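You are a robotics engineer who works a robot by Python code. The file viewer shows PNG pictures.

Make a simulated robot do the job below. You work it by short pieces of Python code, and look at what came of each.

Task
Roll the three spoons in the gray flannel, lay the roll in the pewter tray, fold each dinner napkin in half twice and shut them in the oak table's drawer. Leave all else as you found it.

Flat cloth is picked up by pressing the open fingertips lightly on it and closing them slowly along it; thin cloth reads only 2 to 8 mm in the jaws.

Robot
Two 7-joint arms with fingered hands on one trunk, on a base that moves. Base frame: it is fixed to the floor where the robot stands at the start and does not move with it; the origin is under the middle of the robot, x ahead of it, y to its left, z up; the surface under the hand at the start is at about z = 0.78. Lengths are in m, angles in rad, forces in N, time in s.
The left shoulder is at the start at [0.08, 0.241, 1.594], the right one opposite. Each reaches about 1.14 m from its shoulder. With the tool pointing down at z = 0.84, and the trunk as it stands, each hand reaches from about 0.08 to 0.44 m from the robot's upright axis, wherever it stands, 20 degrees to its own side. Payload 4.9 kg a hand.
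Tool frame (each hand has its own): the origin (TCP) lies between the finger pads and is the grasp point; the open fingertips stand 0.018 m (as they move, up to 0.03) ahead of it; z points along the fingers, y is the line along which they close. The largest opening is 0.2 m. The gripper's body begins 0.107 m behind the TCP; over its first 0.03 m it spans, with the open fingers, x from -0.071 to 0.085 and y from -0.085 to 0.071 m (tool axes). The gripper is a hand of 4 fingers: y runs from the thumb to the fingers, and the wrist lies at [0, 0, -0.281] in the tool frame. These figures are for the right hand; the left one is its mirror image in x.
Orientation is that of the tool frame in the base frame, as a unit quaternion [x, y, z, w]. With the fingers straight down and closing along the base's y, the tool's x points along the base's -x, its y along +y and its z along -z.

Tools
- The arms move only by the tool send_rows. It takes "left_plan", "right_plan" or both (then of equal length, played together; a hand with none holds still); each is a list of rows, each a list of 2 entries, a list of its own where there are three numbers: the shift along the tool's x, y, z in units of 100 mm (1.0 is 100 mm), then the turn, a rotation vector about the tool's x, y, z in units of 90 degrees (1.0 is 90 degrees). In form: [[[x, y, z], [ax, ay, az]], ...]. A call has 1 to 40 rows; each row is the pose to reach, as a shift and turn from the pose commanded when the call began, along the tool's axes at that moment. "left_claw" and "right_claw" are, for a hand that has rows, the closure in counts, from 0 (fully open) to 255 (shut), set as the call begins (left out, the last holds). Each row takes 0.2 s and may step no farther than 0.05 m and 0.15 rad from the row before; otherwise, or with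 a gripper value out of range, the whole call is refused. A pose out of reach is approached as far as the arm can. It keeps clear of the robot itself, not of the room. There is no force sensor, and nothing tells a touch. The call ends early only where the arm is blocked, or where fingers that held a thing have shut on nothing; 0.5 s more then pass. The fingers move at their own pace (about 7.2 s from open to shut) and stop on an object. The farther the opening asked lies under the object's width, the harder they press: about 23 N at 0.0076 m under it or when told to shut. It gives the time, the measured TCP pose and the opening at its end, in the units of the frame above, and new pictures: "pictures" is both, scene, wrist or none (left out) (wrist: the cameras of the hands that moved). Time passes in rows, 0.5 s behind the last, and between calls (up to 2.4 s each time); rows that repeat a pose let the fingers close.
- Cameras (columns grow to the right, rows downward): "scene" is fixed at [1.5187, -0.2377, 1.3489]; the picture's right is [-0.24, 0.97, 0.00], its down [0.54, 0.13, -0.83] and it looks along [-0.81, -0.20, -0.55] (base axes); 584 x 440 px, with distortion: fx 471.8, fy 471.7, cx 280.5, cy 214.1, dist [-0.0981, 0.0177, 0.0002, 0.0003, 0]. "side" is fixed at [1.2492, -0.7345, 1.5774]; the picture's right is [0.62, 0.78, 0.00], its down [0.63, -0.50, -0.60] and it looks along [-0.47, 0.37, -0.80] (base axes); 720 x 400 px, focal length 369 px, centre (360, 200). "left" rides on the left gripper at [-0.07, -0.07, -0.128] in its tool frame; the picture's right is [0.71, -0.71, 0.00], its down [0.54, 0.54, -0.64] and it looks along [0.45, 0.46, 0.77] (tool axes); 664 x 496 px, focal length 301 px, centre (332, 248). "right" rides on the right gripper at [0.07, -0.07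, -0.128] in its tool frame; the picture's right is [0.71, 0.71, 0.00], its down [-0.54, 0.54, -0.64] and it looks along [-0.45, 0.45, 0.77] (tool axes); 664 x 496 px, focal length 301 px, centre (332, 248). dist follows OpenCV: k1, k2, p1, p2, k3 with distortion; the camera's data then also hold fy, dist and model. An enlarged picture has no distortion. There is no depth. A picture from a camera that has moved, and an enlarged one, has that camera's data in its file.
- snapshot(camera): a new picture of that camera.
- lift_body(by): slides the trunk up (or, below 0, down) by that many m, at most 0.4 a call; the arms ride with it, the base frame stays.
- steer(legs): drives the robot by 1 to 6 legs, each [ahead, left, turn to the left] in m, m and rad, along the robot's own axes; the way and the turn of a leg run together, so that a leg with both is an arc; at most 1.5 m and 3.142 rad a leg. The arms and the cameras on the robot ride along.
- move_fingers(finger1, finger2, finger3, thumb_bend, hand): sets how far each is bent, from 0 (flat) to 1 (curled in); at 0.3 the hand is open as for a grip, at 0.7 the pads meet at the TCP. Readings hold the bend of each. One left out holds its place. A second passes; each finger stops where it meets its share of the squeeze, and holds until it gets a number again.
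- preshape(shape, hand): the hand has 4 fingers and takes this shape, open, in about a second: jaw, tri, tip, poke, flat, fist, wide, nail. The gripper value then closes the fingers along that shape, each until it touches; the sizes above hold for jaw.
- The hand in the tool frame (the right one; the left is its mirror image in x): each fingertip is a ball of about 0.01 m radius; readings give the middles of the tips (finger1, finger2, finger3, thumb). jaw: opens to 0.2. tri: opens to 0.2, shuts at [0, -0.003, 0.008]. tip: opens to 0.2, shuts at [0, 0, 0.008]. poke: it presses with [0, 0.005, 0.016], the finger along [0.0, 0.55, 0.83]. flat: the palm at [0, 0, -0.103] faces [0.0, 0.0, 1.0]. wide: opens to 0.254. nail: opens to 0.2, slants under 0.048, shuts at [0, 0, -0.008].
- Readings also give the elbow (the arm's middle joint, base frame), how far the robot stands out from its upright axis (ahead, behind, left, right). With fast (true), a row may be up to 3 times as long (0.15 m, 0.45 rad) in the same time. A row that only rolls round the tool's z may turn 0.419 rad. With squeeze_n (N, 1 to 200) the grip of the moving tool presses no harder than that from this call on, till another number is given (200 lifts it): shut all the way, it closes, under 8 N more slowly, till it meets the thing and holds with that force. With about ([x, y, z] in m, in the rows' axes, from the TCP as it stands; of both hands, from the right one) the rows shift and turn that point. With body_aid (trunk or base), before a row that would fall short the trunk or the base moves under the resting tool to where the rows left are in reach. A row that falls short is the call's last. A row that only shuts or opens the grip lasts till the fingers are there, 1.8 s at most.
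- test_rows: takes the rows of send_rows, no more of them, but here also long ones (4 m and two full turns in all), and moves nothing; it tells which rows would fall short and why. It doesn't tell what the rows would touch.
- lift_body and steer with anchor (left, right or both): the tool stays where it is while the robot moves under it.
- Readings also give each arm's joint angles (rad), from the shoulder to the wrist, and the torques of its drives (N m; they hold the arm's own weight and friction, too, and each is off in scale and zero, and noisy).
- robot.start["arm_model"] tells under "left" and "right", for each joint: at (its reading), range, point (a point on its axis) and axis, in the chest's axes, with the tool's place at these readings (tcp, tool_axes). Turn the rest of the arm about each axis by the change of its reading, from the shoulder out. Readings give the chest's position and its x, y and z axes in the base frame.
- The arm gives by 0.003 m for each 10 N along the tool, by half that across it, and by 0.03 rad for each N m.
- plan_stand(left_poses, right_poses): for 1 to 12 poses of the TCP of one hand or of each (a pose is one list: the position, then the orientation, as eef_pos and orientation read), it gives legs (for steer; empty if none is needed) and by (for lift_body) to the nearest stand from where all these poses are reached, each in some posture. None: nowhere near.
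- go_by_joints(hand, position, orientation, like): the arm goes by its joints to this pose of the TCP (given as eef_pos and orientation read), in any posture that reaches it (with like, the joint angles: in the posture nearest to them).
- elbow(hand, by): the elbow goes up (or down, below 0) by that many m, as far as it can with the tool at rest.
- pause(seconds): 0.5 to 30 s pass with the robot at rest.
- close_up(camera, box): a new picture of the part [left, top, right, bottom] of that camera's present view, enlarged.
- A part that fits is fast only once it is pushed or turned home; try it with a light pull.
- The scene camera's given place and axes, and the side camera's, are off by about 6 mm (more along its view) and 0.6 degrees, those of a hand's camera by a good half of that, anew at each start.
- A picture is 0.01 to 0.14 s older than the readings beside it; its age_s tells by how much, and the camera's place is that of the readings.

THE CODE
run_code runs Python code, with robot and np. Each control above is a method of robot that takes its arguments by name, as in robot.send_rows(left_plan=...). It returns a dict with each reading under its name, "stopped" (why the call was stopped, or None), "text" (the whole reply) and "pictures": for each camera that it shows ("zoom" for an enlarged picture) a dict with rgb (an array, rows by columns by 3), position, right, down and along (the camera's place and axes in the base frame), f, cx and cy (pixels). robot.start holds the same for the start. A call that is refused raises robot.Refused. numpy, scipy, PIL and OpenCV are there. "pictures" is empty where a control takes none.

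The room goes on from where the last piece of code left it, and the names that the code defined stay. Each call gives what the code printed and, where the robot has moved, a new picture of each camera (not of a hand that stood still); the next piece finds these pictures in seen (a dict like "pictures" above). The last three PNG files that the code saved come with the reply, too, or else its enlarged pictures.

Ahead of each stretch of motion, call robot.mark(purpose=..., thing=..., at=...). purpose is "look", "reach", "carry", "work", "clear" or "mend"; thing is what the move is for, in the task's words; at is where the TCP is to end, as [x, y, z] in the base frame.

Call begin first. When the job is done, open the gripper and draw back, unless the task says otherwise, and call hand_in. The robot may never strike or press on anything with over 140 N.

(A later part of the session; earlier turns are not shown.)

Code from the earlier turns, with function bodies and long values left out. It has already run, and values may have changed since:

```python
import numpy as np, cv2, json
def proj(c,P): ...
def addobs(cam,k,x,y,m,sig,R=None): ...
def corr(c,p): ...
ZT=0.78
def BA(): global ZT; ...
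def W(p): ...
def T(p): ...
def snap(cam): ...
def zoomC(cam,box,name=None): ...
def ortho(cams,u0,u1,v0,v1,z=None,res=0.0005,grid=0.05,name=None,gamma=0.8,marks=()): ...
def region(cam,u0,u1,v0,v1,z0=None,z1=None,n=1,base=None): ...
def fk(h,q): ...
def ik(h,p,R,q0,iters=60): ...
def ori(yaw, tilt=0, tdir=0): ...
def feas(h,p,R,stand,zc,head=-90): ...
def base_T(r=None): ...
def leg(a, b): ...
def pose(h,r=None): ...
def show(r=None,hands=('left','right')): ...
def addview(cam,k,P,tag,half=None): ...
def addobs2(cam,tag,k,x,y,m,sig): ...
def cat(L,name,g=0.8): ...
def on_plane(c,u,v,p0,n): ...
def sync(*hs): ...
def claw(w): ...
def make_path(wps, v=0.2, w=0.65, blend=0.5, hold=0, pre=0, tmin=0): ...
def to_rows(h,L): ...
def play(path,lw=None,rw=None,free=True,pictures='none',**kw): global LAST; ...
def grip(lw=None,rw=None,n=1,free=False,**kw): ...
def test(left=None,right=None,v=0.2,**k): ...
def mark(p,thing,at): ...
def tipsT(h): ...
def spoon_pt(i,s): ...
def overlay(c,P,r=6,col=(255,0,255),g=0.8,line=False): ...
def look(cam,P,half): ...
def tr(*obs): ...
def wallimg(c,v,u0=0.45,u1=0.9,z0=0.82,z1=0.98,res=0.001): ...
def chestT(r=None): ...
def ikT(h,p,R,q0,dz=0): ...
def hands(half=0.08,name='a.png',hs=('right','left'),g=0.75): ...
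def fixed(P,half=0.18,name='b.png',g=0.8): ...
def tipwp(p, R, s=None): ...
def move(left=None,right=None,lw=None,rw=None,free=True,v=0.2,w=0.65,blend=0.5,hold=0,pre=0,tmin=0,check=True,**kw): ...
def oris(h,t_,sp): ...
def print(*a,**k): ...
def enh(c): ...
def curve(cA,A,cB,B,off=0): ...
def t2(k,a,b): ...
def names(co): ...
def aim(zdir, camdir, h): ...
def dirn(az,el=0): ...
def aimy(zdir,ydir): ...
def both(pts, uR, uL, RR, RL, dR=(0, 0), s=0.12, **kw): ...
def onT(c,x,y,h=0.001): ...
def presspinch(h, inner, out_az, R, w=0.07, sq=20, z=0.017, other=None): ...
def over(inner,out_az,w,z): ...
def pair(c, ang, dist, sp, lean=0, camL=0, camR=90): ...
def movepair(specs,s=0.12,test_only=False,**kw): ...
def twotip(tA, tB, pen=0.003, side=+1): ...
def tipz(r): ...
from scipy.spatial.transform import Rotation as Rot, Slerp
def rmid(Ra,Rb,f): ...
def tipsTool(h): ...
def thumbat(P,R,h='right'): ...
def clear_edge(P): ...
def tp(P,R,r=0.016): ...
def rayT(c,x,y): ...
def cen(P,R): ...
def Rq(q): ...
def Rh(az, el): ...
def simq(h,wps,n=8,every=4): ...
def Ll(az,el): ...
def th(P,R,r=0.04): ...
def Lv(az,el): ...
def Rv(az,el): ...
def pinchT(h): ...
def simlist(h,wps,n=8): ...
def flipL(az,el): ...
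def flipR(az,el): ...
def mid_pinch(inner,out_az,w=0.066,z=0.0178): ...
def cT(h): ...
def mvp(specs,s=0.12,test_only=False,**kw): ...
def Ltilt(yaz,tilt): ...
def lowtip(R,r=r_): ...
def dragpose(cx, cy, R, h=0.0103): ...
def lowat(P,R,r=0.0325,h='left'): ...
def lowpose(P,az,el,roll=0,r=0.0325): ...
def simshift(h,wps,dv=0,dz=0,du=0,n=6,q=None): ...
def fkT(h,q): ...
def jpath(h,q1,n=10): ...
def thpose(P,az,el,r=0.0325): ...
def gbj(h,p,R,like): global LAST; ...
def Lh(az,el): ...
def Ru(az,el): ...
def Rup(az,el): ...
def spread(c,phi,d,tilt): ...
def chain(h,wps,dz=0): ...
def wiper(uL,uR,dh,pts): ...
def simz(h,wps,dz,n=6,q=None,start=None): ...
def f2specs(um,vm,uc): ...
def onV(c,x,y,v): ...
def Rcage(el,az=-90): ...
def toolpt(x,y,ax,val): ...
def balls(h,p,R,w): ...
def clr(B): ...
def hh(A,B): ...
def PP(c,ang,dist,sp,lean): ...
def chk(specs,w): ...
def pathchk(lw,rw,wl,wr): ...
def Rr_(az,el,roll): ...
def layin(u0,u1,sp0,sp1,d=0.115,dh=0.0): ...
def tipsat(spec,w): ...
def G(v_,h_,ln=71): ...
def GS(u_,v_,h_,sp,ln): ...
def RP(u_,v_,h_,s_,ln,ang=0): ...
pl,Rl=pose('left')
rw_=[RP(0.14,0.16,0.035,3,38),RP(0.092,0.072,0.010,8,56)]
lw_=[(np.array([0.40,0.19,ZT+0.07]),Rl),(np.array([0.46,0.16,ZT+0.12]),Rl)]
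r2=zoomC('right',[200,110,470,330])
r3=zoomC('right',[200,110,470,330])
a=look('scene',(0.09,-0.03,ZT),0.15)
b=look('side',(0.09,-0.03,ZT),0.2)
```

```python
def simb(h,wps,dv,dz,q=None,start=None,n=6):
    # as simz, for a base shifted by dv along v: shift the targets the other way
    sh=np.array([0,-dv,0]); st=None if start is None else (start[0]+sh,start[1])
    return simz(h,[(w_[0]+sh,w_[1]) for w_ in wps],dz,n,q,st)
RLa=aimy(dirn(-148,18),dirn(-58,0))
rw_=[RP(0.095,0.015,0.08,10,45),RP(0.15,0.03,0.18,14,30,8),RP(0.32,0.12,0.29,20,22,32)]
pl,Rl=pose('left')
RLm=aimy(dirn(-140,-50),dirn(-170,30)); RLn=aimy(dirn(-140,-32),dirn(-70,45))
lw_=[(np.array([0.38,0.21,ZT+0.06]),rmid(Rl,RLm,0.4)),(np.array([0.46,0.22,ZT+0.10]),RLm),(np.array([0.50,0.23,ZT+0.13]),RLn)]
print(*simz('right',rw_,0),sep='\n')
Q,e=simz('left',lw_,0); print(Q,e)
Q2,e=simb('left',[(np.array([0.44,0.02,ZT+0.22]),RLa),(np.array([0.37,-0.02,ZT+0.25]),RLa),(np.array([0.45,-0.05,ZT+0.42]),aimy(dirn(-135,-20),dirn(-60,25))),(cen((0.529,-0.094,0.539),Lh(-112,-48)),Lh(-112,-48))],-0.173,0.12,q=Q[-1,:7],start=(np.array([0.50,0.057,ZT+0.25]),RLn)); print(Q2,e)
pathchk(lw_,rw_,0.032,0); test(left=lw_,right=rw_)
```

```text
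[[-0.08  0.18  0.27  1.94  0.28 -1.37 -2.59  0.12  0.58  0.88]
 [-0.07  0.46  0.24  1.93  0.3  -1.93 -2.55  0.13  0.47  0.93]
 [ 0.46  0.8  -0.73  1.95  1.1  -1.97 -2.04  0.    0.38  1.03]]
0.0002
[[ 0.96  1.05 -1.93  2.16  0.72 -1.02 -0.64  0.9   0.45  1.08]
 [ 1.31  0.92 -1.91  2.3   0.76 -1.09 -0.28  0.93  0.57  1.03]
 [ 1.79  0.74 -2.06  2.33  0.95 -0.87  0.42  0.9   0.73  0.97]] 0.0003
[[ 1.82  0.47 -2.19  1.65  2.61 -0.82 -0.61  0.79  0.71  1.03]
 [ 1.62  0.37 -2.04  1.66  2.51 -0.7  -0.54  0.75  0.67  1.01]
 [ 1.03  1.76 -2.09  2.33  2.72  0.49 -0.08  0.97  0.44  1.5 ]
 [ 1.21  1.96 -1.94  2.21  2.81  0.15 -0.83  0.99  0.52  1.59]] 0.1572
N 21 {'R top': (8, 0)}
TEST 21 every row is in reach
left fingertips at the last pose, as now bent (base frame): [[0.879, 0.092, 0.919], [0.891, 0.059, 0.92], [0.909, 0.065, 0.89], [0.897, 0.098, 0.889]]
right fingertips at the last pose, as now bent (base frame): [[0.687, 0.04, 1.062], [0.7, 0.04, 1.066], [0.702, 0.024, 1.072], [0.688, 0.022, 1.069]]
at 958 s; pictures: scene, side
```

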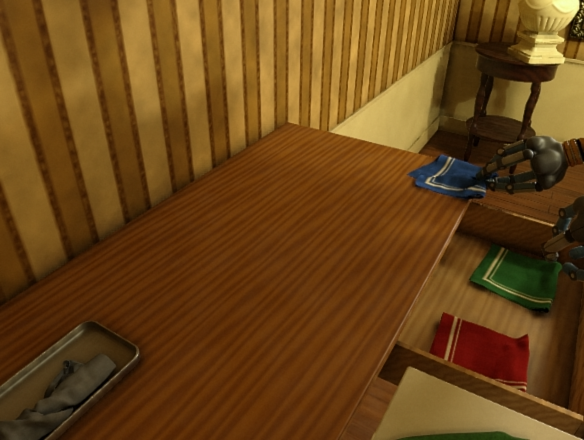

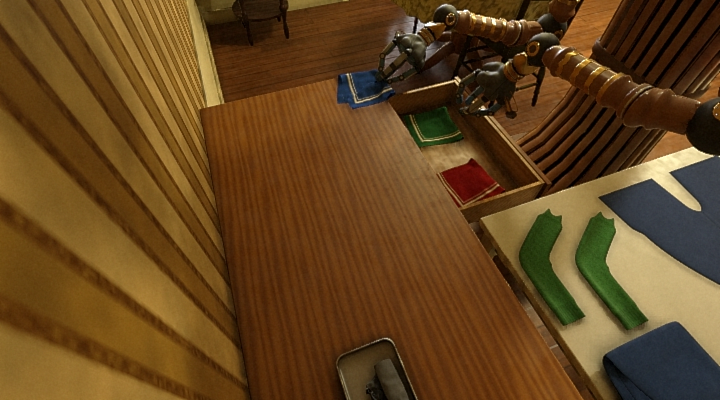

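```python
RLa=aimy(dirn(-155,15),dirn(-65,0)); RLh=Lh(-112,-48)
upw=[(np.array([0.44,0.0,ZT+0.22]),RLa),(np.array([0.37,-0.03,ZT+0.25]),RLa),(np.array([0.42,-0.06,ZT+0.33]),aimy(dirn(-160,-20),dirn(-68,10))),(np.array([0.47,-0.08,ZT+0.43]),aimy(dirn(-150,-52),dirn(-80,25))),(cen((0.529,-0.10,0.539),RLh),RLh)]
Q2,e=simb('left',upw,-0.173,0.12,q=Q[-1,:7],start=(np.array([0.50,0.057,ZT+0.25]),RLn)); print(Q2,e)
Q2,e=simb('left',upw[1:],-0.173,0.12,q=np.array([1.0,0.6,-1.0,1.8,1.9,-0.8,0.3]),start=upw[0]); print(Q2,e)
```

```text
[[ 1.81  0.3  -1.96  1.59  2.21 -1.05 -0.27  0.73  0.69  1.01]
 [ 1.62  0.19 -1.8   1.62  2.08 -0.97 -0.18  0.69  0.66  1.  ]
 [ 1.19  0.79 -1.56  1.95  1.59 -0.84  0.63  0.89  0.55  1.12]
 [ 0.97  1.33 -1.41  2.04  1.43 -1.15  1.02  0.94  0.42  1.34]
 [ 1.02  1.6  -1.35  2.21  1.18 -1.24  0.88  0.97  0.43  1.46]] 0.0005
[[ 1.55 -0.19 -1.34  1.62  1.66 -1.36 -0.06  0.53  0.66  1.  ]
 [ 1.15  0.57 -1.36  1.95  1.45 -1.08  0.62  0.82  0.56  1.07]
 [ 0.91  1.11 -1.24  2.04  1.31 -1.39  0.97  0.91  0.42  1.25]
 [ 0.95  1.38 -1.21  2.21  1.1  -1.46  0.77  0.95  0.41  1.37]] 0.0005
at 958 s; pictures: none, as the robot has not moved
```

```python
rw_=[RP(0.095,0.015,0.08,10,45),RP(0.15,0.03,0.18,14,32,8),RP(0.32,0.11,0.28,18,28,25)]
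mark('mend','blue dinner napkin',(0.32,-0.06,ZT+0.40))
move(left=lw_,right=rw_,v=0.16,lw=0.04)
LAST=robot.steer(legs=[leg(base_T(),(0.366,0.615,-np.pi/2))]); sync(); print(LAST['stopped'])
LAST=robot.lift_body(by=0.12); sync(); show(); c_=cT('right'); print(c_)
a=look('scene',(c_[0],c_[1],ZT+c_[2]-0.09),0.17); b=look('side',(c_[0],c_[1],ZT+c_[2]-0.09),0.22); cat([a['rgb'],b['rgb']],'a.png',0.7)
```

```text
rows 21 err mm/deg {'left': ([0.7, 0.4, -0.4], np.float64(0.3)), 'right': ([0.5, -1.1, -0.2], np.float64(0.3))} w {'left': 0.0406, 'right': 0.0}
None
t 967.4 stopped None base [ 0.363  0.615 -1.57 ] chest z 1.4383
left [0.5011 0.0631 1.0281] y [ 0.14 -0.77  0.63] z [-0.65 -0.55 -0.53] w 0.0406 jaw q [ 1.71  0.87 -2.08  2.34  0.92 -0.74  0.54] elb [0.93 0.55 1.13]
right [ 0.3174 -0.0573  1.1854] y [ 0.3   0.94 -0.14] z [ 0.47 -0.28 -0.84] w 0.0 jaw q [ 0.36  0.65 -0.59  2.07  0.84 -1.98 -2.06] elb [0.04 0.25 1.1 ]
[ 0.32117463 -0.06111287  0.39822441]
a.png [(443, 584), (400, 720)]
at 968 s; pictures: scene, right, left, side, a.png
```

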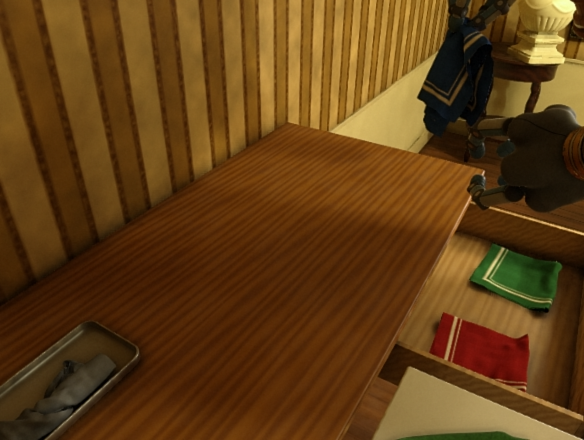

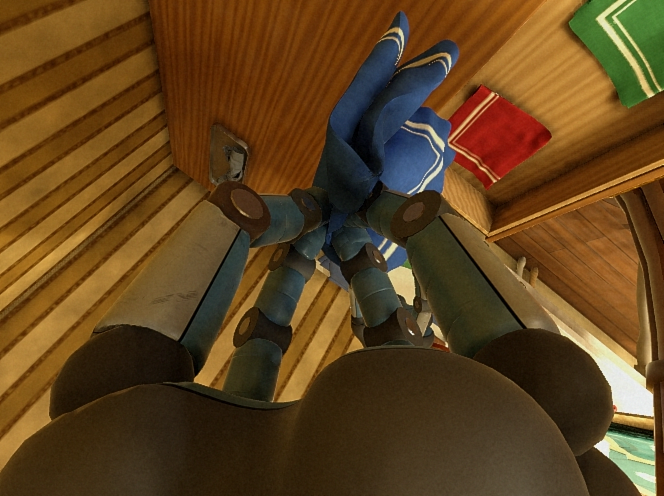

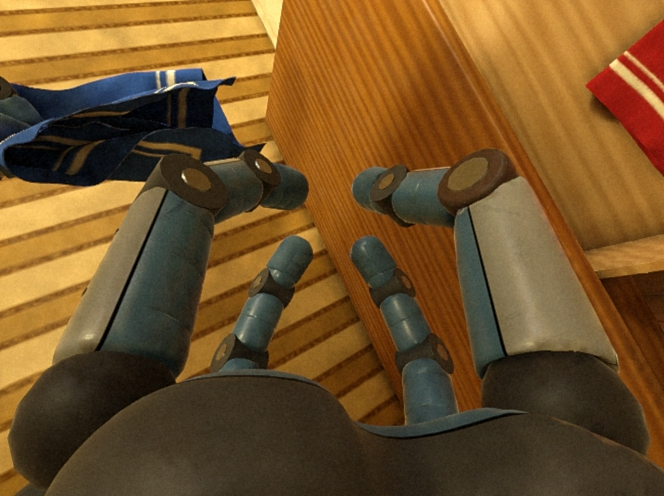

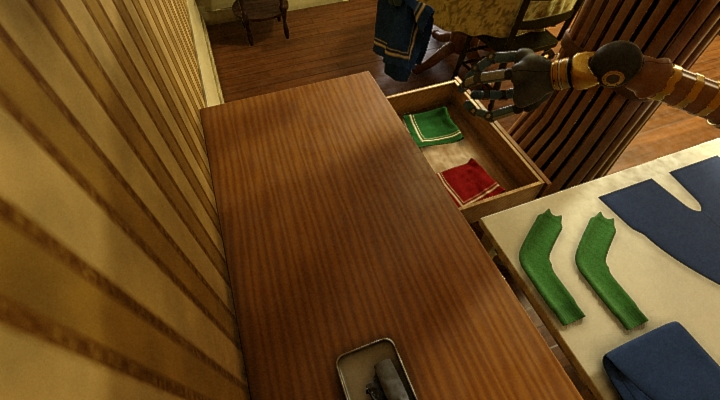

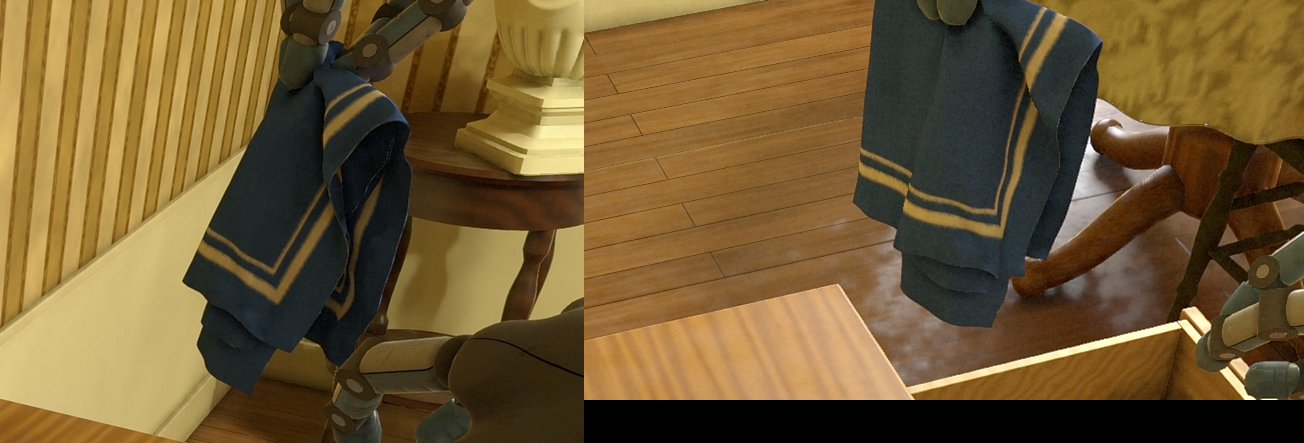

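```python
P3=tr((a,250,397),(b,992-584,327))
a=look('scene',P3+[0,0,0.02],0.075); b=look('side',P3+[0,0,0.02],0.095); cat([a['rgb'],b['rgb']],'a.png',0.5)
l2=zoomC('left',[130,50,300,180]); cat([l2['rgb']],'b.png',0.5)
```

```text
[ 0.3812 -0.0472  0.2221] err 1.0
a.png [(443, 584), (400, 720)]
b.png [(496, 664)]
at 968 s; pictures: a.png, b.png
```

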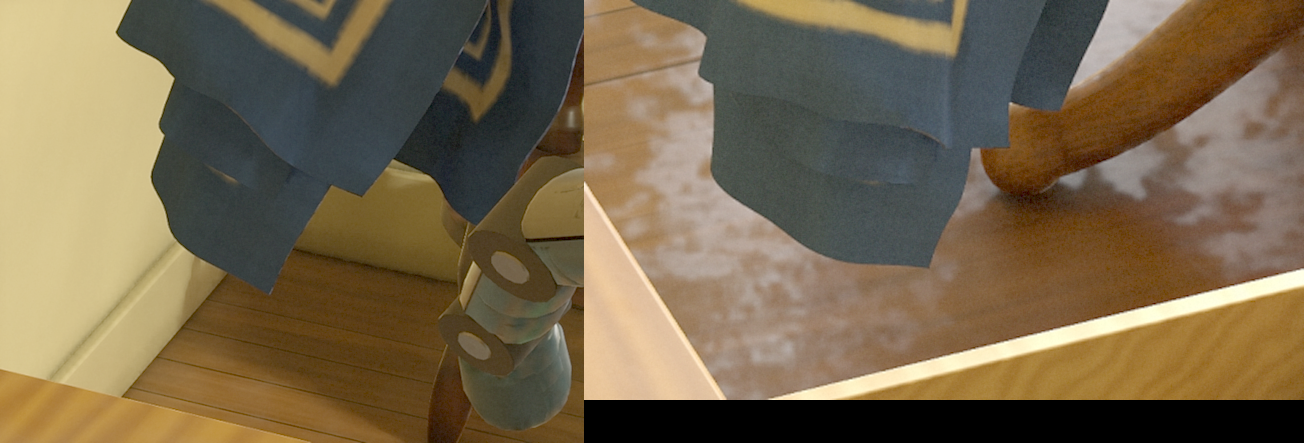

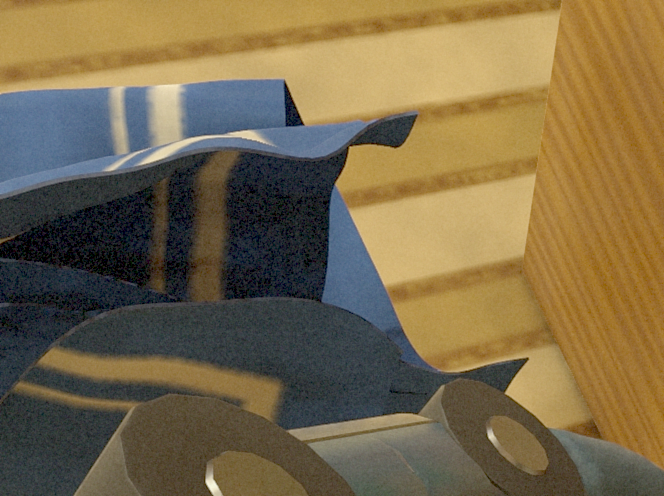

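```python
P3=tr((a,270,293),(b,930-584,267),(l2,528,359))
print('L1'); tr((a,362,196),(b,1008-584,148)); print('L4'); tr((a,475,223),(b,1059-584,110),(l2,417,113))
print('hemA'); _=curve(a,[(248,283),(225,271),(178,240),(151,178)],b,[(930-584,267),(860-584,265),(810-584,252),(760-584,215),(713-584,180),(711-584,140)])
print('hemB'); _=curve(a,[(280,272),(292,248),(310,217),(330,187)],b,[(930-584,267),(940-584,238),(958-584,208),(966-584,180),(972-584,150)])
print('L2'); _=curve(a,[(205,165),(238,183),(265,195),(283,192)],b,[(790-584,160),(830-584,180),(880-584,184),(930-584,178)])
```

```text
[ 0.3814 -0.0481  0.2221] err 0.6
L1
[ 0.3809 -0.0294  0.2541] err 0.3
L4
[ 0.3514 -0.0009  0.24  ] err 3.9
hemA
(248, 283) [ 0.3749 -0.0556  0.2206] 0.0
(225, 271) [ 0.3458 -0.0691  0.2103] 0.0
(178, 240) [ 0.3883 -0.0733  0.2343] 0.1
(151, 178) [ 0.352  -0.0929  0.2356] 0.1
hemB
(280, 272) [ 0.3805 -0.0465  0.228 ] 0.1
(292, 248) [ 0.3817 -0.0444  0.2359] 0.0
(310, 217) [ 0.3817 -0.0414  0.2456] 0.1
(330, 187) [ 0.3784 -0.0386  0.2535] 0.0
L2
(205, 165) [ 0.3774 -0.0724  0.2523] 0.0
(238, 183) [ 0.3766 -0.063   0.2488] 0.0
(265, 195) [ 0.3732 -0.0561  0.2457] 0.0
(283, 192) [ 0.3792 -0.0503  0.2496] 0.3
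at 968 s; pictures: none, as the robot has not moved
```

```python
pr,Rr=pose('right'); cR=pr+Rr[:,2]*0.008; Rz=Rot.from_euler('z',-20,degrees=True).as_matrix()
P3n=cR+Rz@(P3-cR); print(P3n-[0,0,ZT])
RLa=aimy(dirn(-150,22),dirn(-60,30)); print(np.round(RLa,2))
tgt=P3n-[0,0,ZT]+dirn(-140,0)*0.011+[0,0,0.012]
pl,Rl=pose('left')
lw_=[(pl+[0,-0.015,-0.02],aimy(dirn(-155,-8),dirn(-62,35))),(cen(tgt,RLa)-RLa[:,2]*0.06,RLa)]
rw_=[(cR-(Rot.from_euler('z',-12,degrees=True).as_matrix()@Rr)[:,2]*0.008,Rot.from_euler('z',-12,degrees=True).as_matrix()@Rr),(cR-(Rz@Rr)[:,2]*0.008,Rz@Rr)]
print(*simz('left',lw_+[(cen(tgt,RLa),RLa)],0),sep='\n'); pathchk(lw_,rw_,0.04,0)
test(left=lw_,right=rw_)
```

```text
[ 0.38172314 -0.06941335  0.22210707]
[[-0.05  0.59 -0.8 ]
 [-0.57 -0.68 -0.46]
 [-0.82  0.44  0.37]]
[[ 1.74  0.75 -2.06  1.93  2.05 -0.71 -0.5   0.9   0.55  1.1 ]
 [ 1.42  0.2  -1.58  1.38  2.34 -1.08 -0.95  0.69  0.48  1.  ]
 [ 1.13  0.24 -1.42  1.38  2.42 -0.95 -1.    0.69  0.45  1.01]]
0.0003
N 11 {}
TEST 11 every row is in reach
left fingertips at the last pose, as now bent (base frame): [[0.744, -0.143, 1.016], [0.747, -0.183, 1.005], [0.73, -0.174, 0.967], [0.727, -0.135, 0.979]]
right fingertips at the last pose, as now bent (base frame): [[0.635, -0.128, 1.172], [0.647, -0.134, 1.175], [0.641, -0.149, 1.183], [0.629, -0.144, 1.181]]
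at 968 s; pictures: scene, side
```

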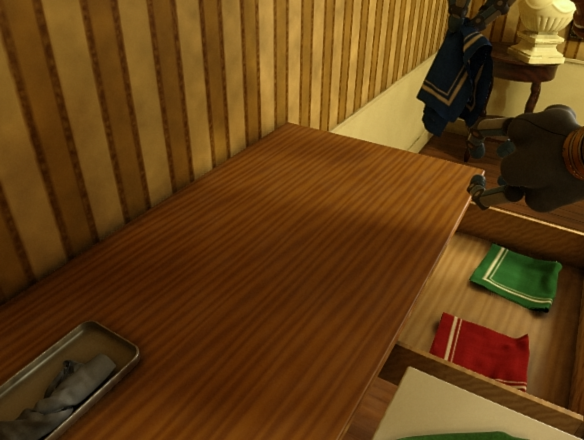

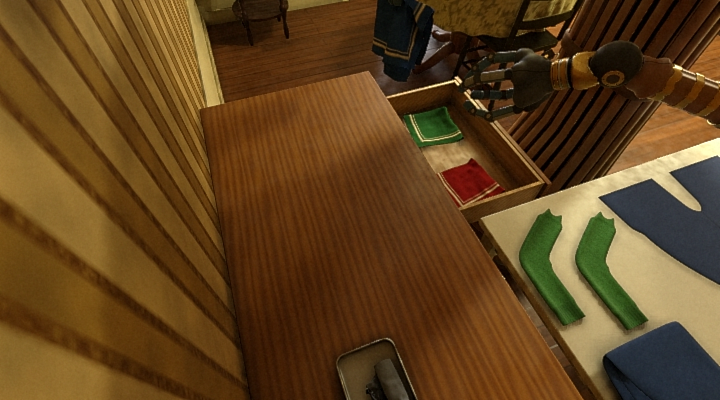

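```python
mark('reach','blue dinner napkin',cen(tgt,RLa))
move(left=lw_,right=rw_,v=0.12,w=0.55,hold=2)
show(); print(tipsT('left')-[0,0,ZT])
a=look('scene',P3n+[0,0,0.015],0.075); b=look('side',P3n+[0,0,0.015],0.095); cat([a['rgb'],b['rgb']],'a.png',0.5)
l2=zoomC('left',[200,90,440,290]); cat([l2['rgb']],'b.png',0.5)
for c in (a,b,l2): print(proj(c,W(P3n)))
```

```text
rows 15 err mm/deg {'left': ([0.0, 0.1, 1.3], np.float64(0.3)), 'right': ([0.9, -0.0, 0.2], np.float64(0.4))} w {'left': 0.0406, 'right': 0.0}
t 972.0 stopped None base [ 0.363  0.615 -1.57 ] chest z 1.4381
left [ 0.4279 -0.0448  0.9891] y [ 0.59 -0.67  0.44] z [-0.8  -0.47  0.37] w 0.0406 jaw q [ 1.49  0.22 -1.67  1.41  2.37 -1.06 -0.96] elb [0.7  0.49 1.  ]
right [ 0.3193 -0.0562  1.1856] y [ 0.6   0.79 -0.14] z [ 0.35 -0.41 -0.84] w 0.0 jaw q [ 0.6   0.81 -1.    2.17  0.82 -1.82 -1.53] elb [-0.04  0.23  1.15]
[[ 0.42338702 -0.03098392  0.23798682]
 [ 0.43973496 -0.06864565  0.22568849]
 [ 0.41973086 -0.06602665  0.18867111]
 [ 0.40407632 -0.02898529  0.19953266]]
a.png [(443, 584), (400, 720)]
b.png [(496, 664)]
[278.20244147 276.00652255]
[355.05342681 248.17370456]
[392.09418722 238.10911221]
at 973 s; pictures: scene, right, left, side, a.png, b.png
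```

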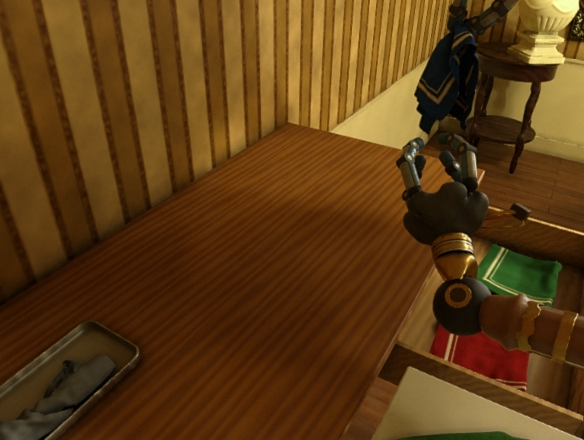

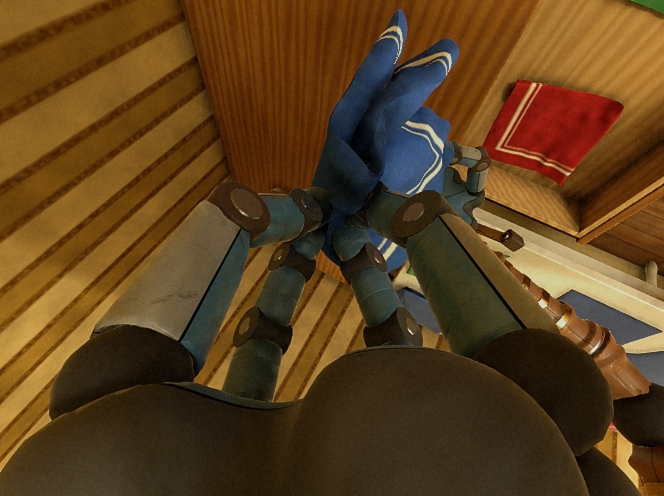

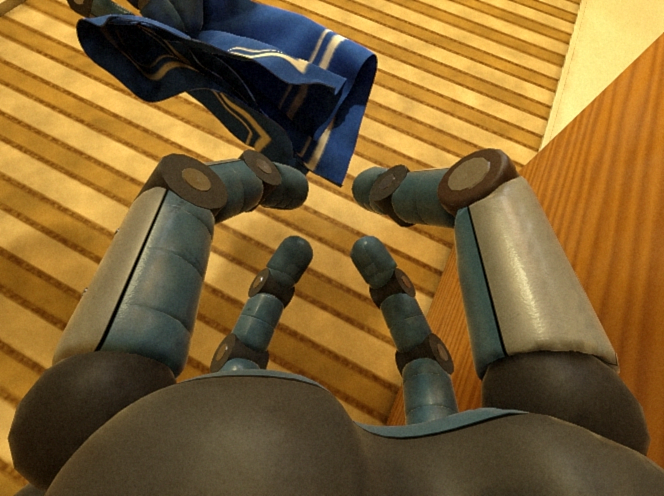

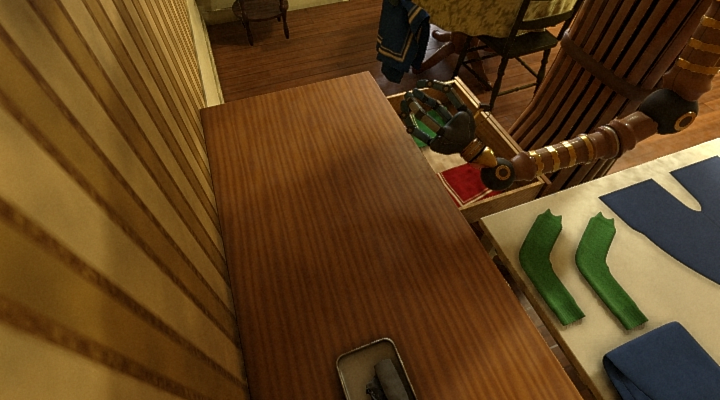

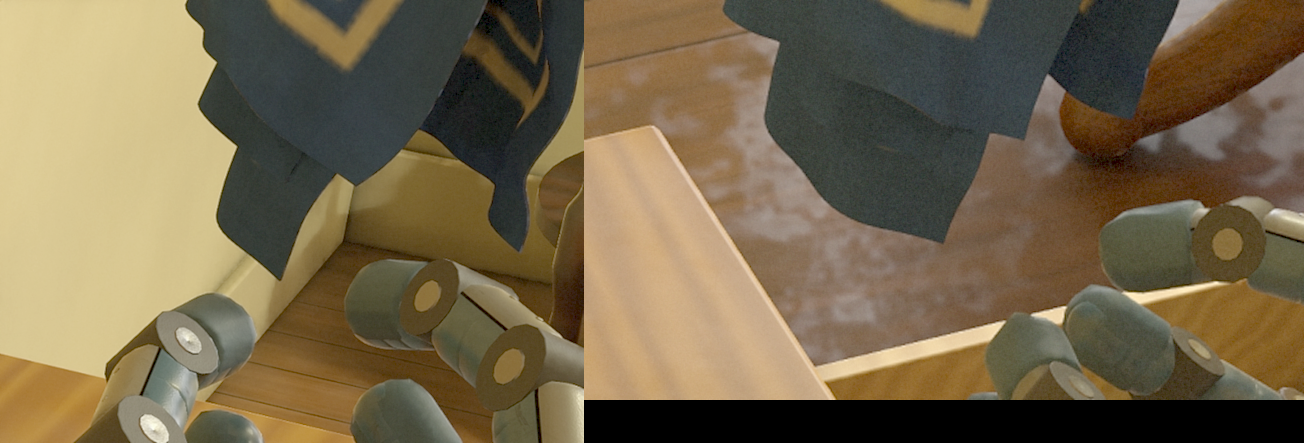

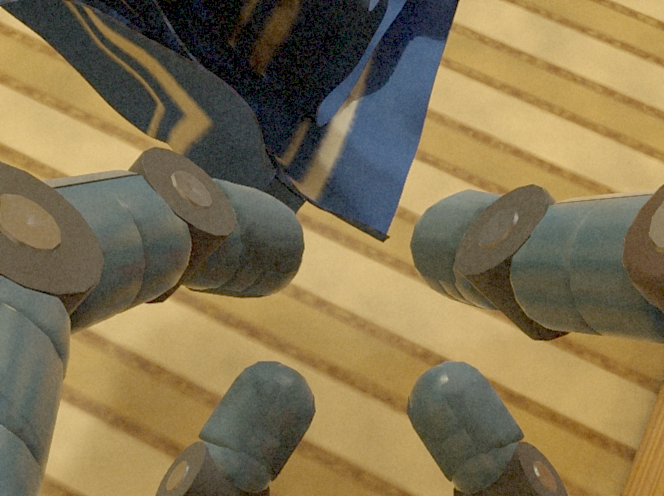

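```python
P3=tr((a,281,281),(b,943-584,243),(l2,386,239))
print('hemA'); HA=curve(l2,[(397,208),(410,172),(425,125),(445,60)],b,[(943-584,243),(900-584,232),(860-584,222),(830-584,205),(800-584,168),(768-584,130),(765-584,110)])
print('hemB'); HB=curve(l2,[(360,229),(330,215),(305,200)],b,[(943-584,243),(952-584,212),(975-584,178),(990-584,135)])
print('L1'); tr((a,356,185),(b,1026-584,139)); print('L4'); tr((a,521,252),(b,1133-584,120))
print('L2'); tr((a,291,177),(b,935-584,143))
```

```text
[ 0.3829 -0.0684  0.2229] err 1.4
hemA
(397, 208) [ 0.3536 -0.0958  0.2309] 0.0
(410, 172) [ 0.3362 -0.0994  0.2341] 0.1
(425, 125) [ 0.3213 -0.0953  0.235 ] 2.4
(445, 60) [ 0.3077 -0.0863  0.232 ] 9.5
hemB
(360, 229) [ 0.384  -0.0686  0.2307] 0.1
(330, 215) [ 0.3854 -0.0664  0.2392] 0.1
(305, 200) [ 0.3865 -0.0633  0.2461] 0.1
L1
[ 0.3897 -0.0515  0.2556] err 1.2
L4
[ 0.3733 -0.0105  0.2407] err 1.5
L2
[ 0.3762 -0.0712  0.2495] err 1.8
at 973 s; pictures: none, as the robot has not moved
```

```python
RLa=aimy(dirn(-144,24),dirn(-54,42))
tgt=np.array([0.3755,-0.0735,0.2365])
lw_=[(cen(tgt+dirn(43,-25)*0.04+np.array([-0.003,0.003,0]),RLa),RLa),(cen(tgt,RLa),RLa,0.04)]
print(*simz('left',lw_,0),sep='\n')
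move(left=lw_,v=0.06,blend=0.4)
print(tipsT('left')-[0,0,ZT])
a=look('scene',P3+[0,0,0.015],0.06); b=look('side',P3+[0,0,0.015],0.08); cat([a['rgb'],b['rgb']],'a.png',0.5)
l2=zoomC('left',[240,140,420,290]); cat([l2['rgb']],'b.png',0.5)
for c in (a,b,l2): print(proj(c,W(tgt+[0,0,ZT])))
```

```text
[[ 1.72  0.15 -1.89  1.44  2.38 -0.98 -1.25  0.66  0.5   0.99]
 [ 1.76 -0.1  -1.68  1.43  2.01 -1.13 -1.07  0.56  0.49  0.99]]
0.0005
rows 10 err mm/deg {'left': ([0.5, 0.0, -0.3], np.float64(0.2))} w {'left': 0.0406}
[[ 0.37299476 -0.05193637  0.25786703]
 [ 0.39632733 -0.087581    0.25318066]
 [ 0.37911783 -0.0947038   0.21535991]
 [ 0.35668274 -0.05977391  0.21877597]]
a.png [(443, 584), (400, 720)]
b.png [(496, 664)]
[274.00724498 212.07717096]
[326.35060303 191.16090201]
[336.31979547 280.39500545]
at 976 s; pictures: scene, left, side, a.png, b.png
```

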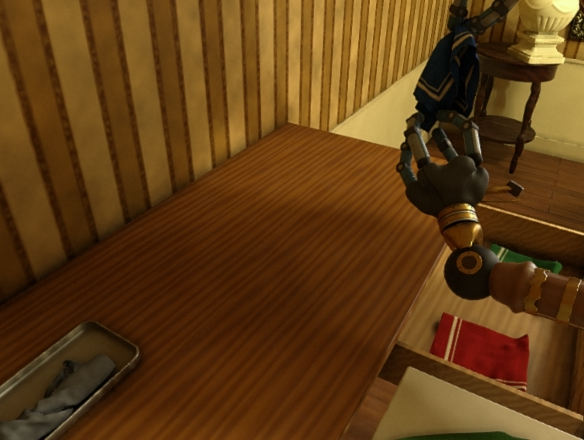

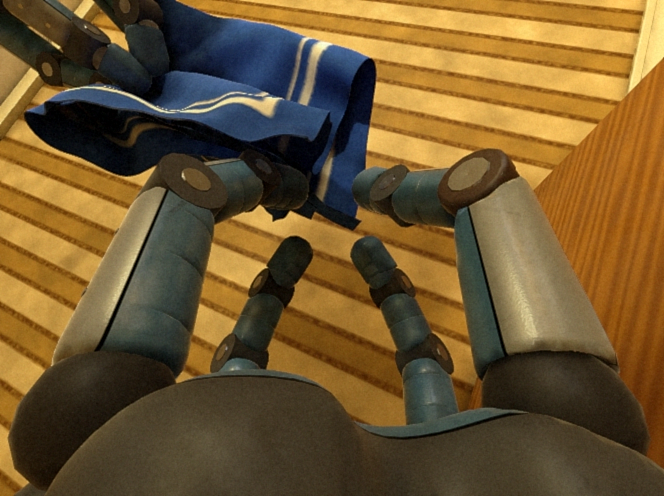

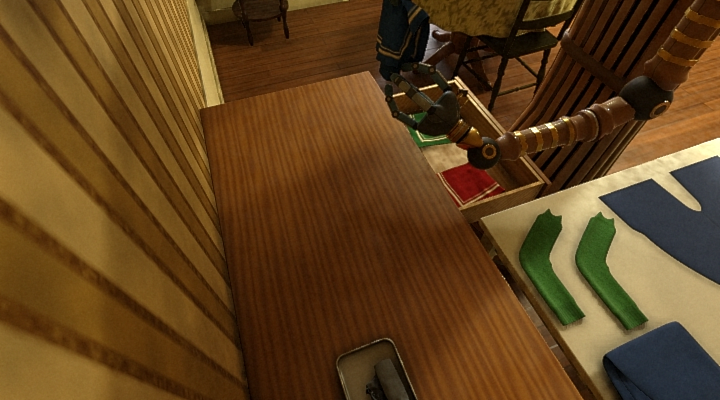

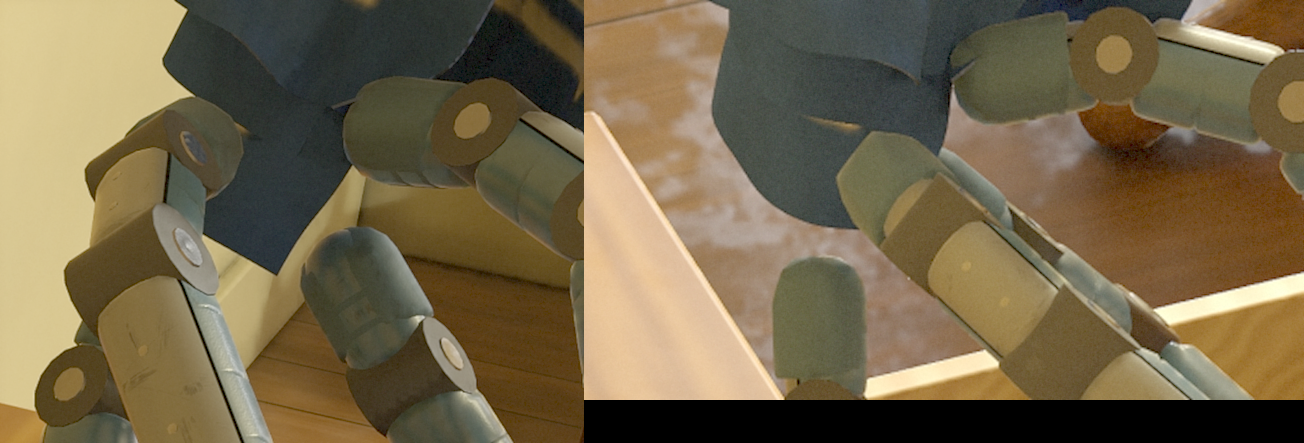

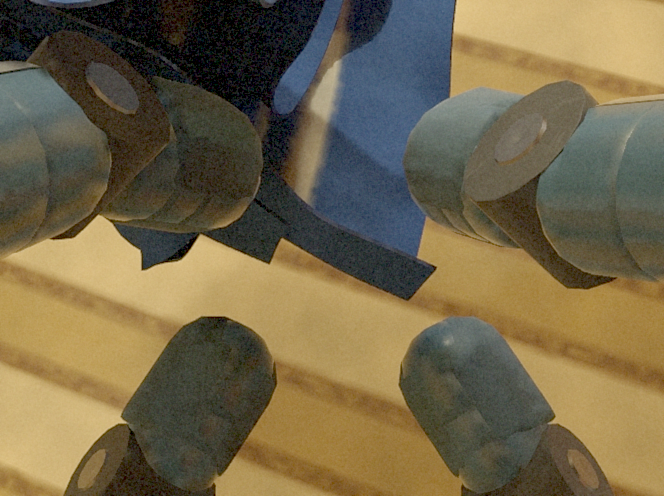

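```python
for p in [(435,267),(408,299)]: 
    P=tr((a,277,275),(l2,*p)); print(np.round(pose('left')[1].T@(P-pose('left')[0]),4))
for p in [(269,263),(143,269)]:
    for q_ in [(300,160),(333,108),(283,95)]: print(p,q_,end=' '); tr((a,*q_),(l2,*p))
_=curve(l2,[(380,245),(330,222),(300,203)],a,[(277,275),(298,232),(322,205),(352,165)])
_=curve(l2,[(380,287),(330,264),(290,241)],a,[(277,275),(298,232),(322,205),(352,165)])
```

```text
[ 0.3689 -0.0717  0.2207] err 0.8
[ 0.0088 -0.0145  0.006 ]
[ 0.3757 -0.0703  0.223 ] err 0.2
[ 0.0071 -0.0094  0.0012]
(269, 263) (300, 160) [ 0.3768 -0.0703  0.2485] err 1.1
(269, 263) (333, 108) [ 0.3738 -0.0695  0.2541] err 7.2
(269, 263) (283, 95) [ 0.3718 -0.0797  0.2561] err 5.1
(143, 269) (300, 160) [ 0.3899 -0.0637  0.2592] err 5.0
(143, 269) (333, 108) [ 0.3869 -0.0632  0.265 ] err 0.9
(143, 269) (283, 95) [ 0.3858 -0.0726  0.2675] err 1.5
(380, 245) [ 0.3688 -0.0692  0.2307] 0.1
(330, 222) [ 0.3693 -0.0648  0.2387] 0.1
(300, 203) [ 0.3686 -0.0624  0.2439] 0.1
(380, 287) [ 0.3755 -0.0691  0.228 ] 0.1
(330, 264) [ 0.3755 -0.066   0.2362] 0.0
(290, 241) [ 0.3751 -0.0626  0.2429] 0.1
at 976 s; pictures: none, as the robot has not moved
```

```python
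LAST=robot.move_fingers(finger1=0.55,finger3=0.58,hand='left'); sync()
print(tipsT('left')-[0,0,ZT])
a=look('scene',P3+[0,0,0.015],0.06); b=look('side',P3+[0,0,0.015],0.08); cat([a['rgb'],b['rgb']],'a.png',0.5)
l2=zoomC('left',[240,140,420,290]); cat([l2['rgb']],'b.png',0.5)
```

```text
[[ 0.37068906 -0.04267031  0.26645928]
 [ 0.39576407 -0.08740652  0.25315798]
 [ 0.38059228 -0.10323267  0.20634891]
 [ 0.35626327 -0.05959413  0.21859258]]
a.png [(443, 584), (400, 720)]
b.png [(496, 664)]
at 977 s; pictures: scene, side, a.png, b.png
```

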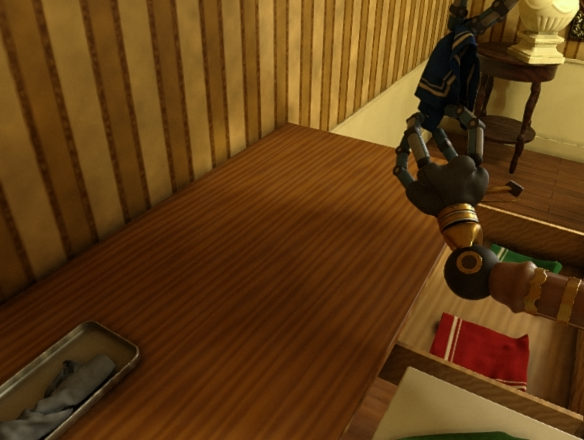

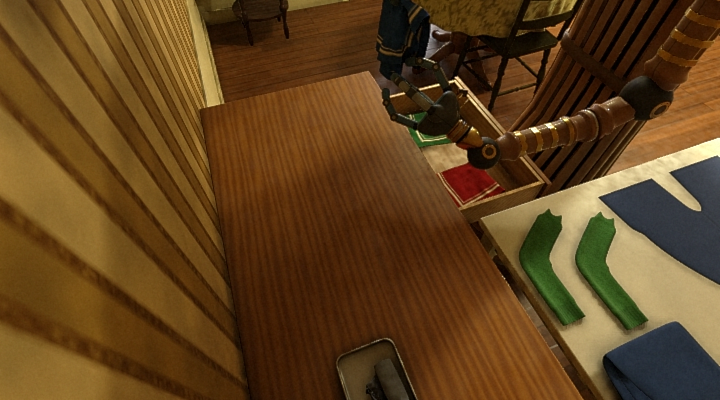

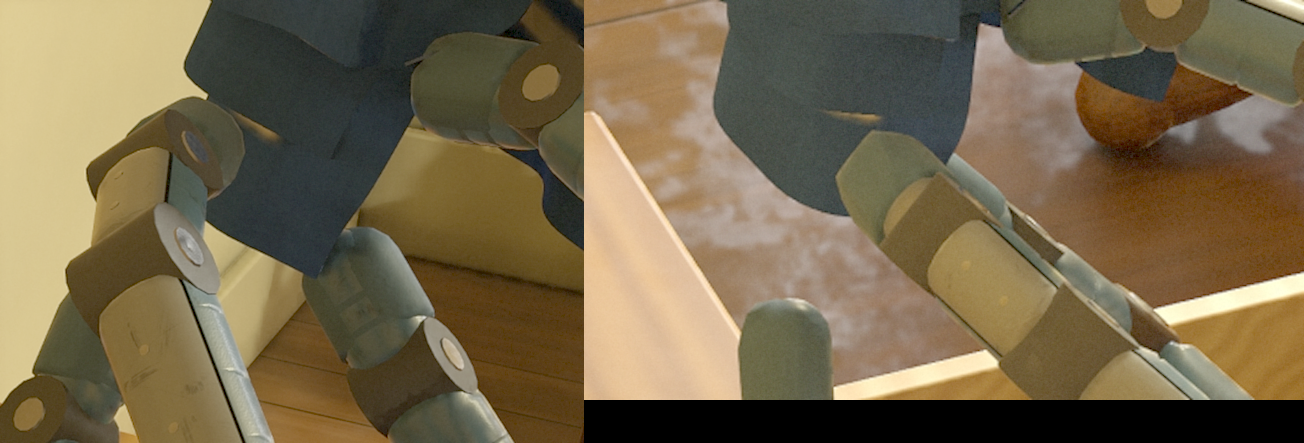

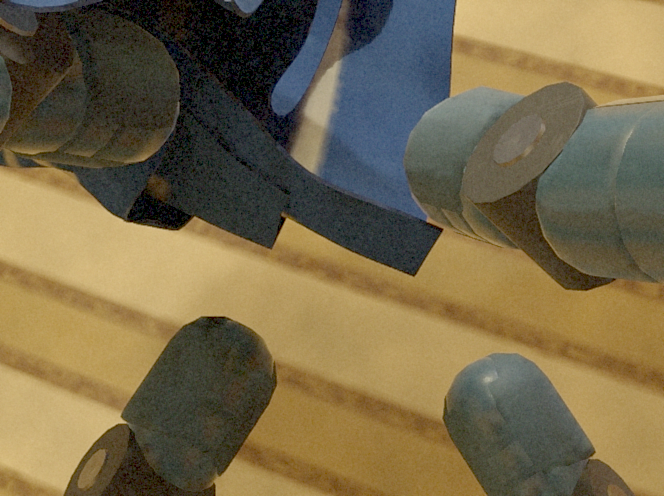

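```python
p0,R0=pose('left')
P=tr((a,317,278),(l2,415,275)); print(np.round(R0.T@(P-p0),4))
PB=curve(l2,[(350,248),(290,214)],a,[(317,278),(340,235),(375,185),(410,130)])
PA=curve(l2,[(443,229),(447,150),(452,85)],a,[(317,278),(275,258),(240,243),(207,232),(205,200),(215,150)])
P2=tr((a,333,158),(l2,273,248)); print(np.round(R0.T@(P2-p0),4))
print(np.round((PB-p0)@R0,4)); print(np.round((PA-p0)@R0,4))
```

```text
[ 0.3735 -0.0627  0.2224] err 0.7
[ 0.0019 -0.0143 -0.0017]
(350, 248) [ 0.3741 -0.0597  0.2321] 0.1
(290, 214) [ 0.3732 -0.0559  0.242 ] 0.0
(443, 229) [ 0.3525 -0.0946  0.2277] 0.1
(447, 150) [ 0.3356 -0.0982  0.2329] 1.0
(452, 85) [ 0.3247 -0.0983  0.233 ] 5.7
[ 0.3749 -0.0649  0.2482] err 2.6
[-0.0145  0.0026  0.009 ]
[[-0.0069 -0.0097  0.0002]
 [-0.0166 -0.0064  0.0029]]
[[ 0.0182 -0.0099  0.0331]
 [ 0.0151 -0.0164  0.0496]
 [ 0.0138 -0.0234  0.0578]]
at 977 s; pictures: none, as the robot has not moved
```

```python
A_=PA[0]-P; A_/=np.linalg.norm(A_); B_=PB[1]-P; B_/=np.linalg.norm(B_); c0=p0+R0[:,2]*0.008
print(np.linalg.solve(np.c_[A_,B_,-R0[:,1]],c0-P))
want=P+0.0125*A_+0.0145*B_; d=want-c0; d-=R0[:,1]*(d@R0[:,1])*0.5; print(d)
move(left=[(p0+d,R0)],v=0.03,free=False)
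mark('work','blue dinner napkin',p0+d)
LAST=robot.move_fingers(thumb_bend=0.71,finger2=0.725,hand='left'); LAST=robot.pause(seconds=1.2); sync()
print(np.round(tipsTool('left'),4),pinchT('left'))
a=look('scene',P3+[0,0,0.015],0.06); b=look('side',P3+[0,0,0.015],0.08); cat([a['rgb'],b['rgb']],'a.png',0.5)
l2=zoomC('left',[250,150,410,285]); cat([l2['rgb']],'b.png',0.45)
```

```text
[ 0.00916824  0.00646738 -0.01081297]
[-0.00666109  0.00326111  0.00390279]
rows 4 err mm/deg {'left': ([-0.4, 0.2, 0.2], np.float64(0.0))} w {'left': 0.0403}
[[-0.0472  0.0003  0.0076]
 [ 0.      0.0105  0.0077]
 [ 0.0425  0.0003  0.0081]
 [-0.0005 -0.0076  0.0078]] [ 0.36955357 -0.07064489  0.24078655]
a.png [(443, 584), (400, 720)]
b.png [(496, 664)]
at 982 s; pictures: scene, left, side, a.png, b.png
```

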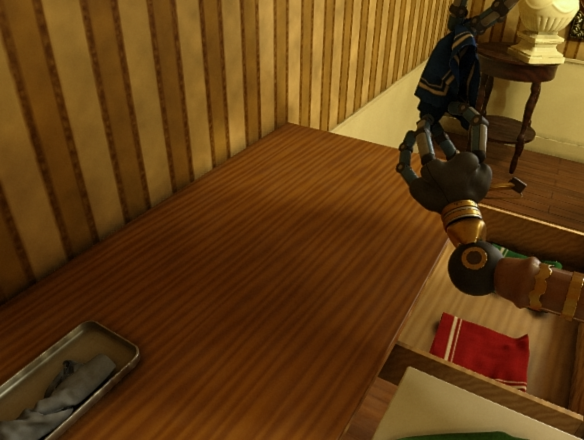

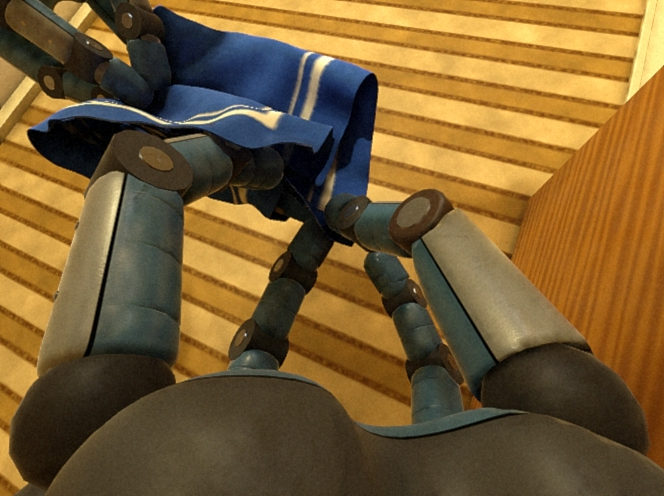

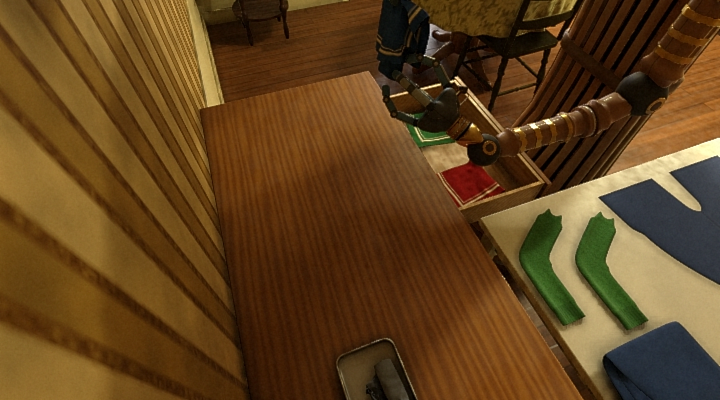

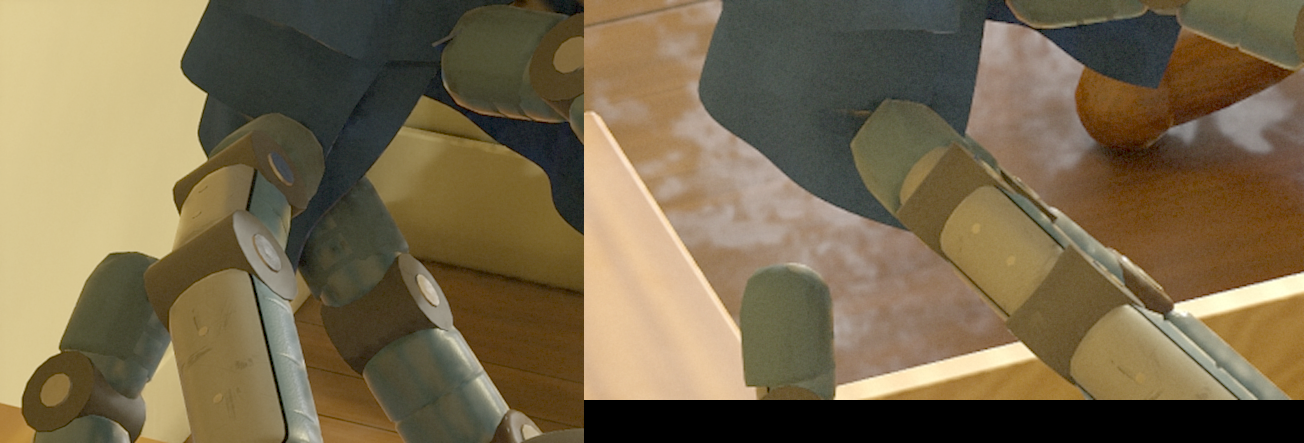

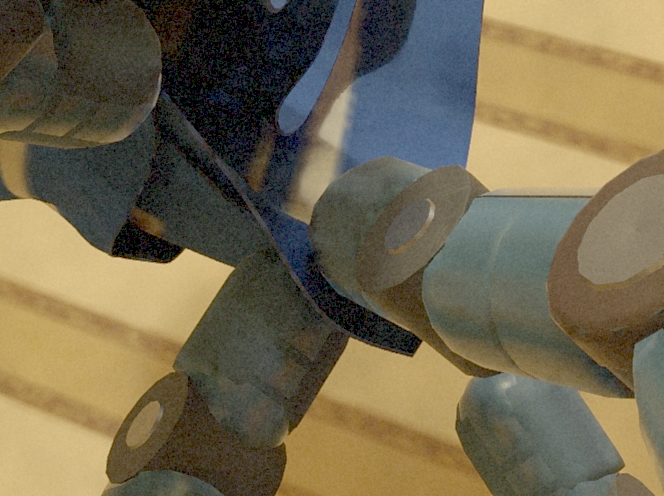

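```python
pr,Rr=pose('right')
Ls=[((0.41,-0.072,0.295),aimy(dirn(-158,-3),dirn(-62,35))),((0.45,-0.082,0.385),aimy(dirn(-158,-32),dirn(-70,28))),((0.485,-0.095,0.48),aimy(dirn(-148,-52),dirn(-85,30)))]
lw_=[(cen(p,R),R) for p,R in Ls]
Rr2=RP(0.36,-0.135,0.42,30,38,8)[1]
rw_=[(cen(p,rmid(Rr,Rr2,f)),rmid(Rr,Rr2,f)) for p,f in [((0.32,-0.075,0.405),0.3),((0.335,-0.10,0.415),0.7),((0.37,-0.135,0.42),1)]]
print(*simz('left',lw_+[(cen((0.529,-0.10,0.539),RLh),RLh)],0),sep='\n'); print(*simz('right',rw_,0),sep='\n'); pathchk(lw_,rw_,[0.075,0,0.065,0],0)
test(left=lw_,right=rw_)
```

```text
[[ 1.26  0.63 -1.63  1.76  2.   -0.74 -0.38  0.84  0.42  1.08]
 [ 1.09  1.31 -1.66  1.97  1.73 -0.65  0.61  0.97  0.3   1.32]
 [ 1.    1.7  -1.55  1.99  1.72 -0.87  0.86  0.96  0.26  1.5 ]
 [ 1.06  1.94 -1.55  2.2   1.27 -0.89  1.    0.95  0.3   1.6 ]]
0.0005
[[ 0.63  0.79 -0.99  2.13  0.84 -1.72 -1.63 -0.04  0.24  1.14]
 [ 0.63  0.77 -0.96  2.08  0.87 -1.6  -1.73 -0.04  0.24  1.14]
 [ 0.56  0.79 -0.94  1.98  0.88 -1.48 -1.8  -0.03  0.23  1.14]]
0.0002
N 14 {}
TEST 14 every row is in reach
left fingertips at the last pose, as now bent (base frame): [[0.748, -0.201, 1.282], [0.78, -0.232, 1.263], [0.814, -0.242, 1.239], [0.786, -0.216, 1.256]]
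right fingertips at the last pose, as now bent (base frame): [[0.657, -0.218, 1.19], [0.669, -0.221, 1.196], [0.664, -0.235, 1.206], [0.652, -0.232, 1.201]]
at 982 s; pictures: scene, side
```

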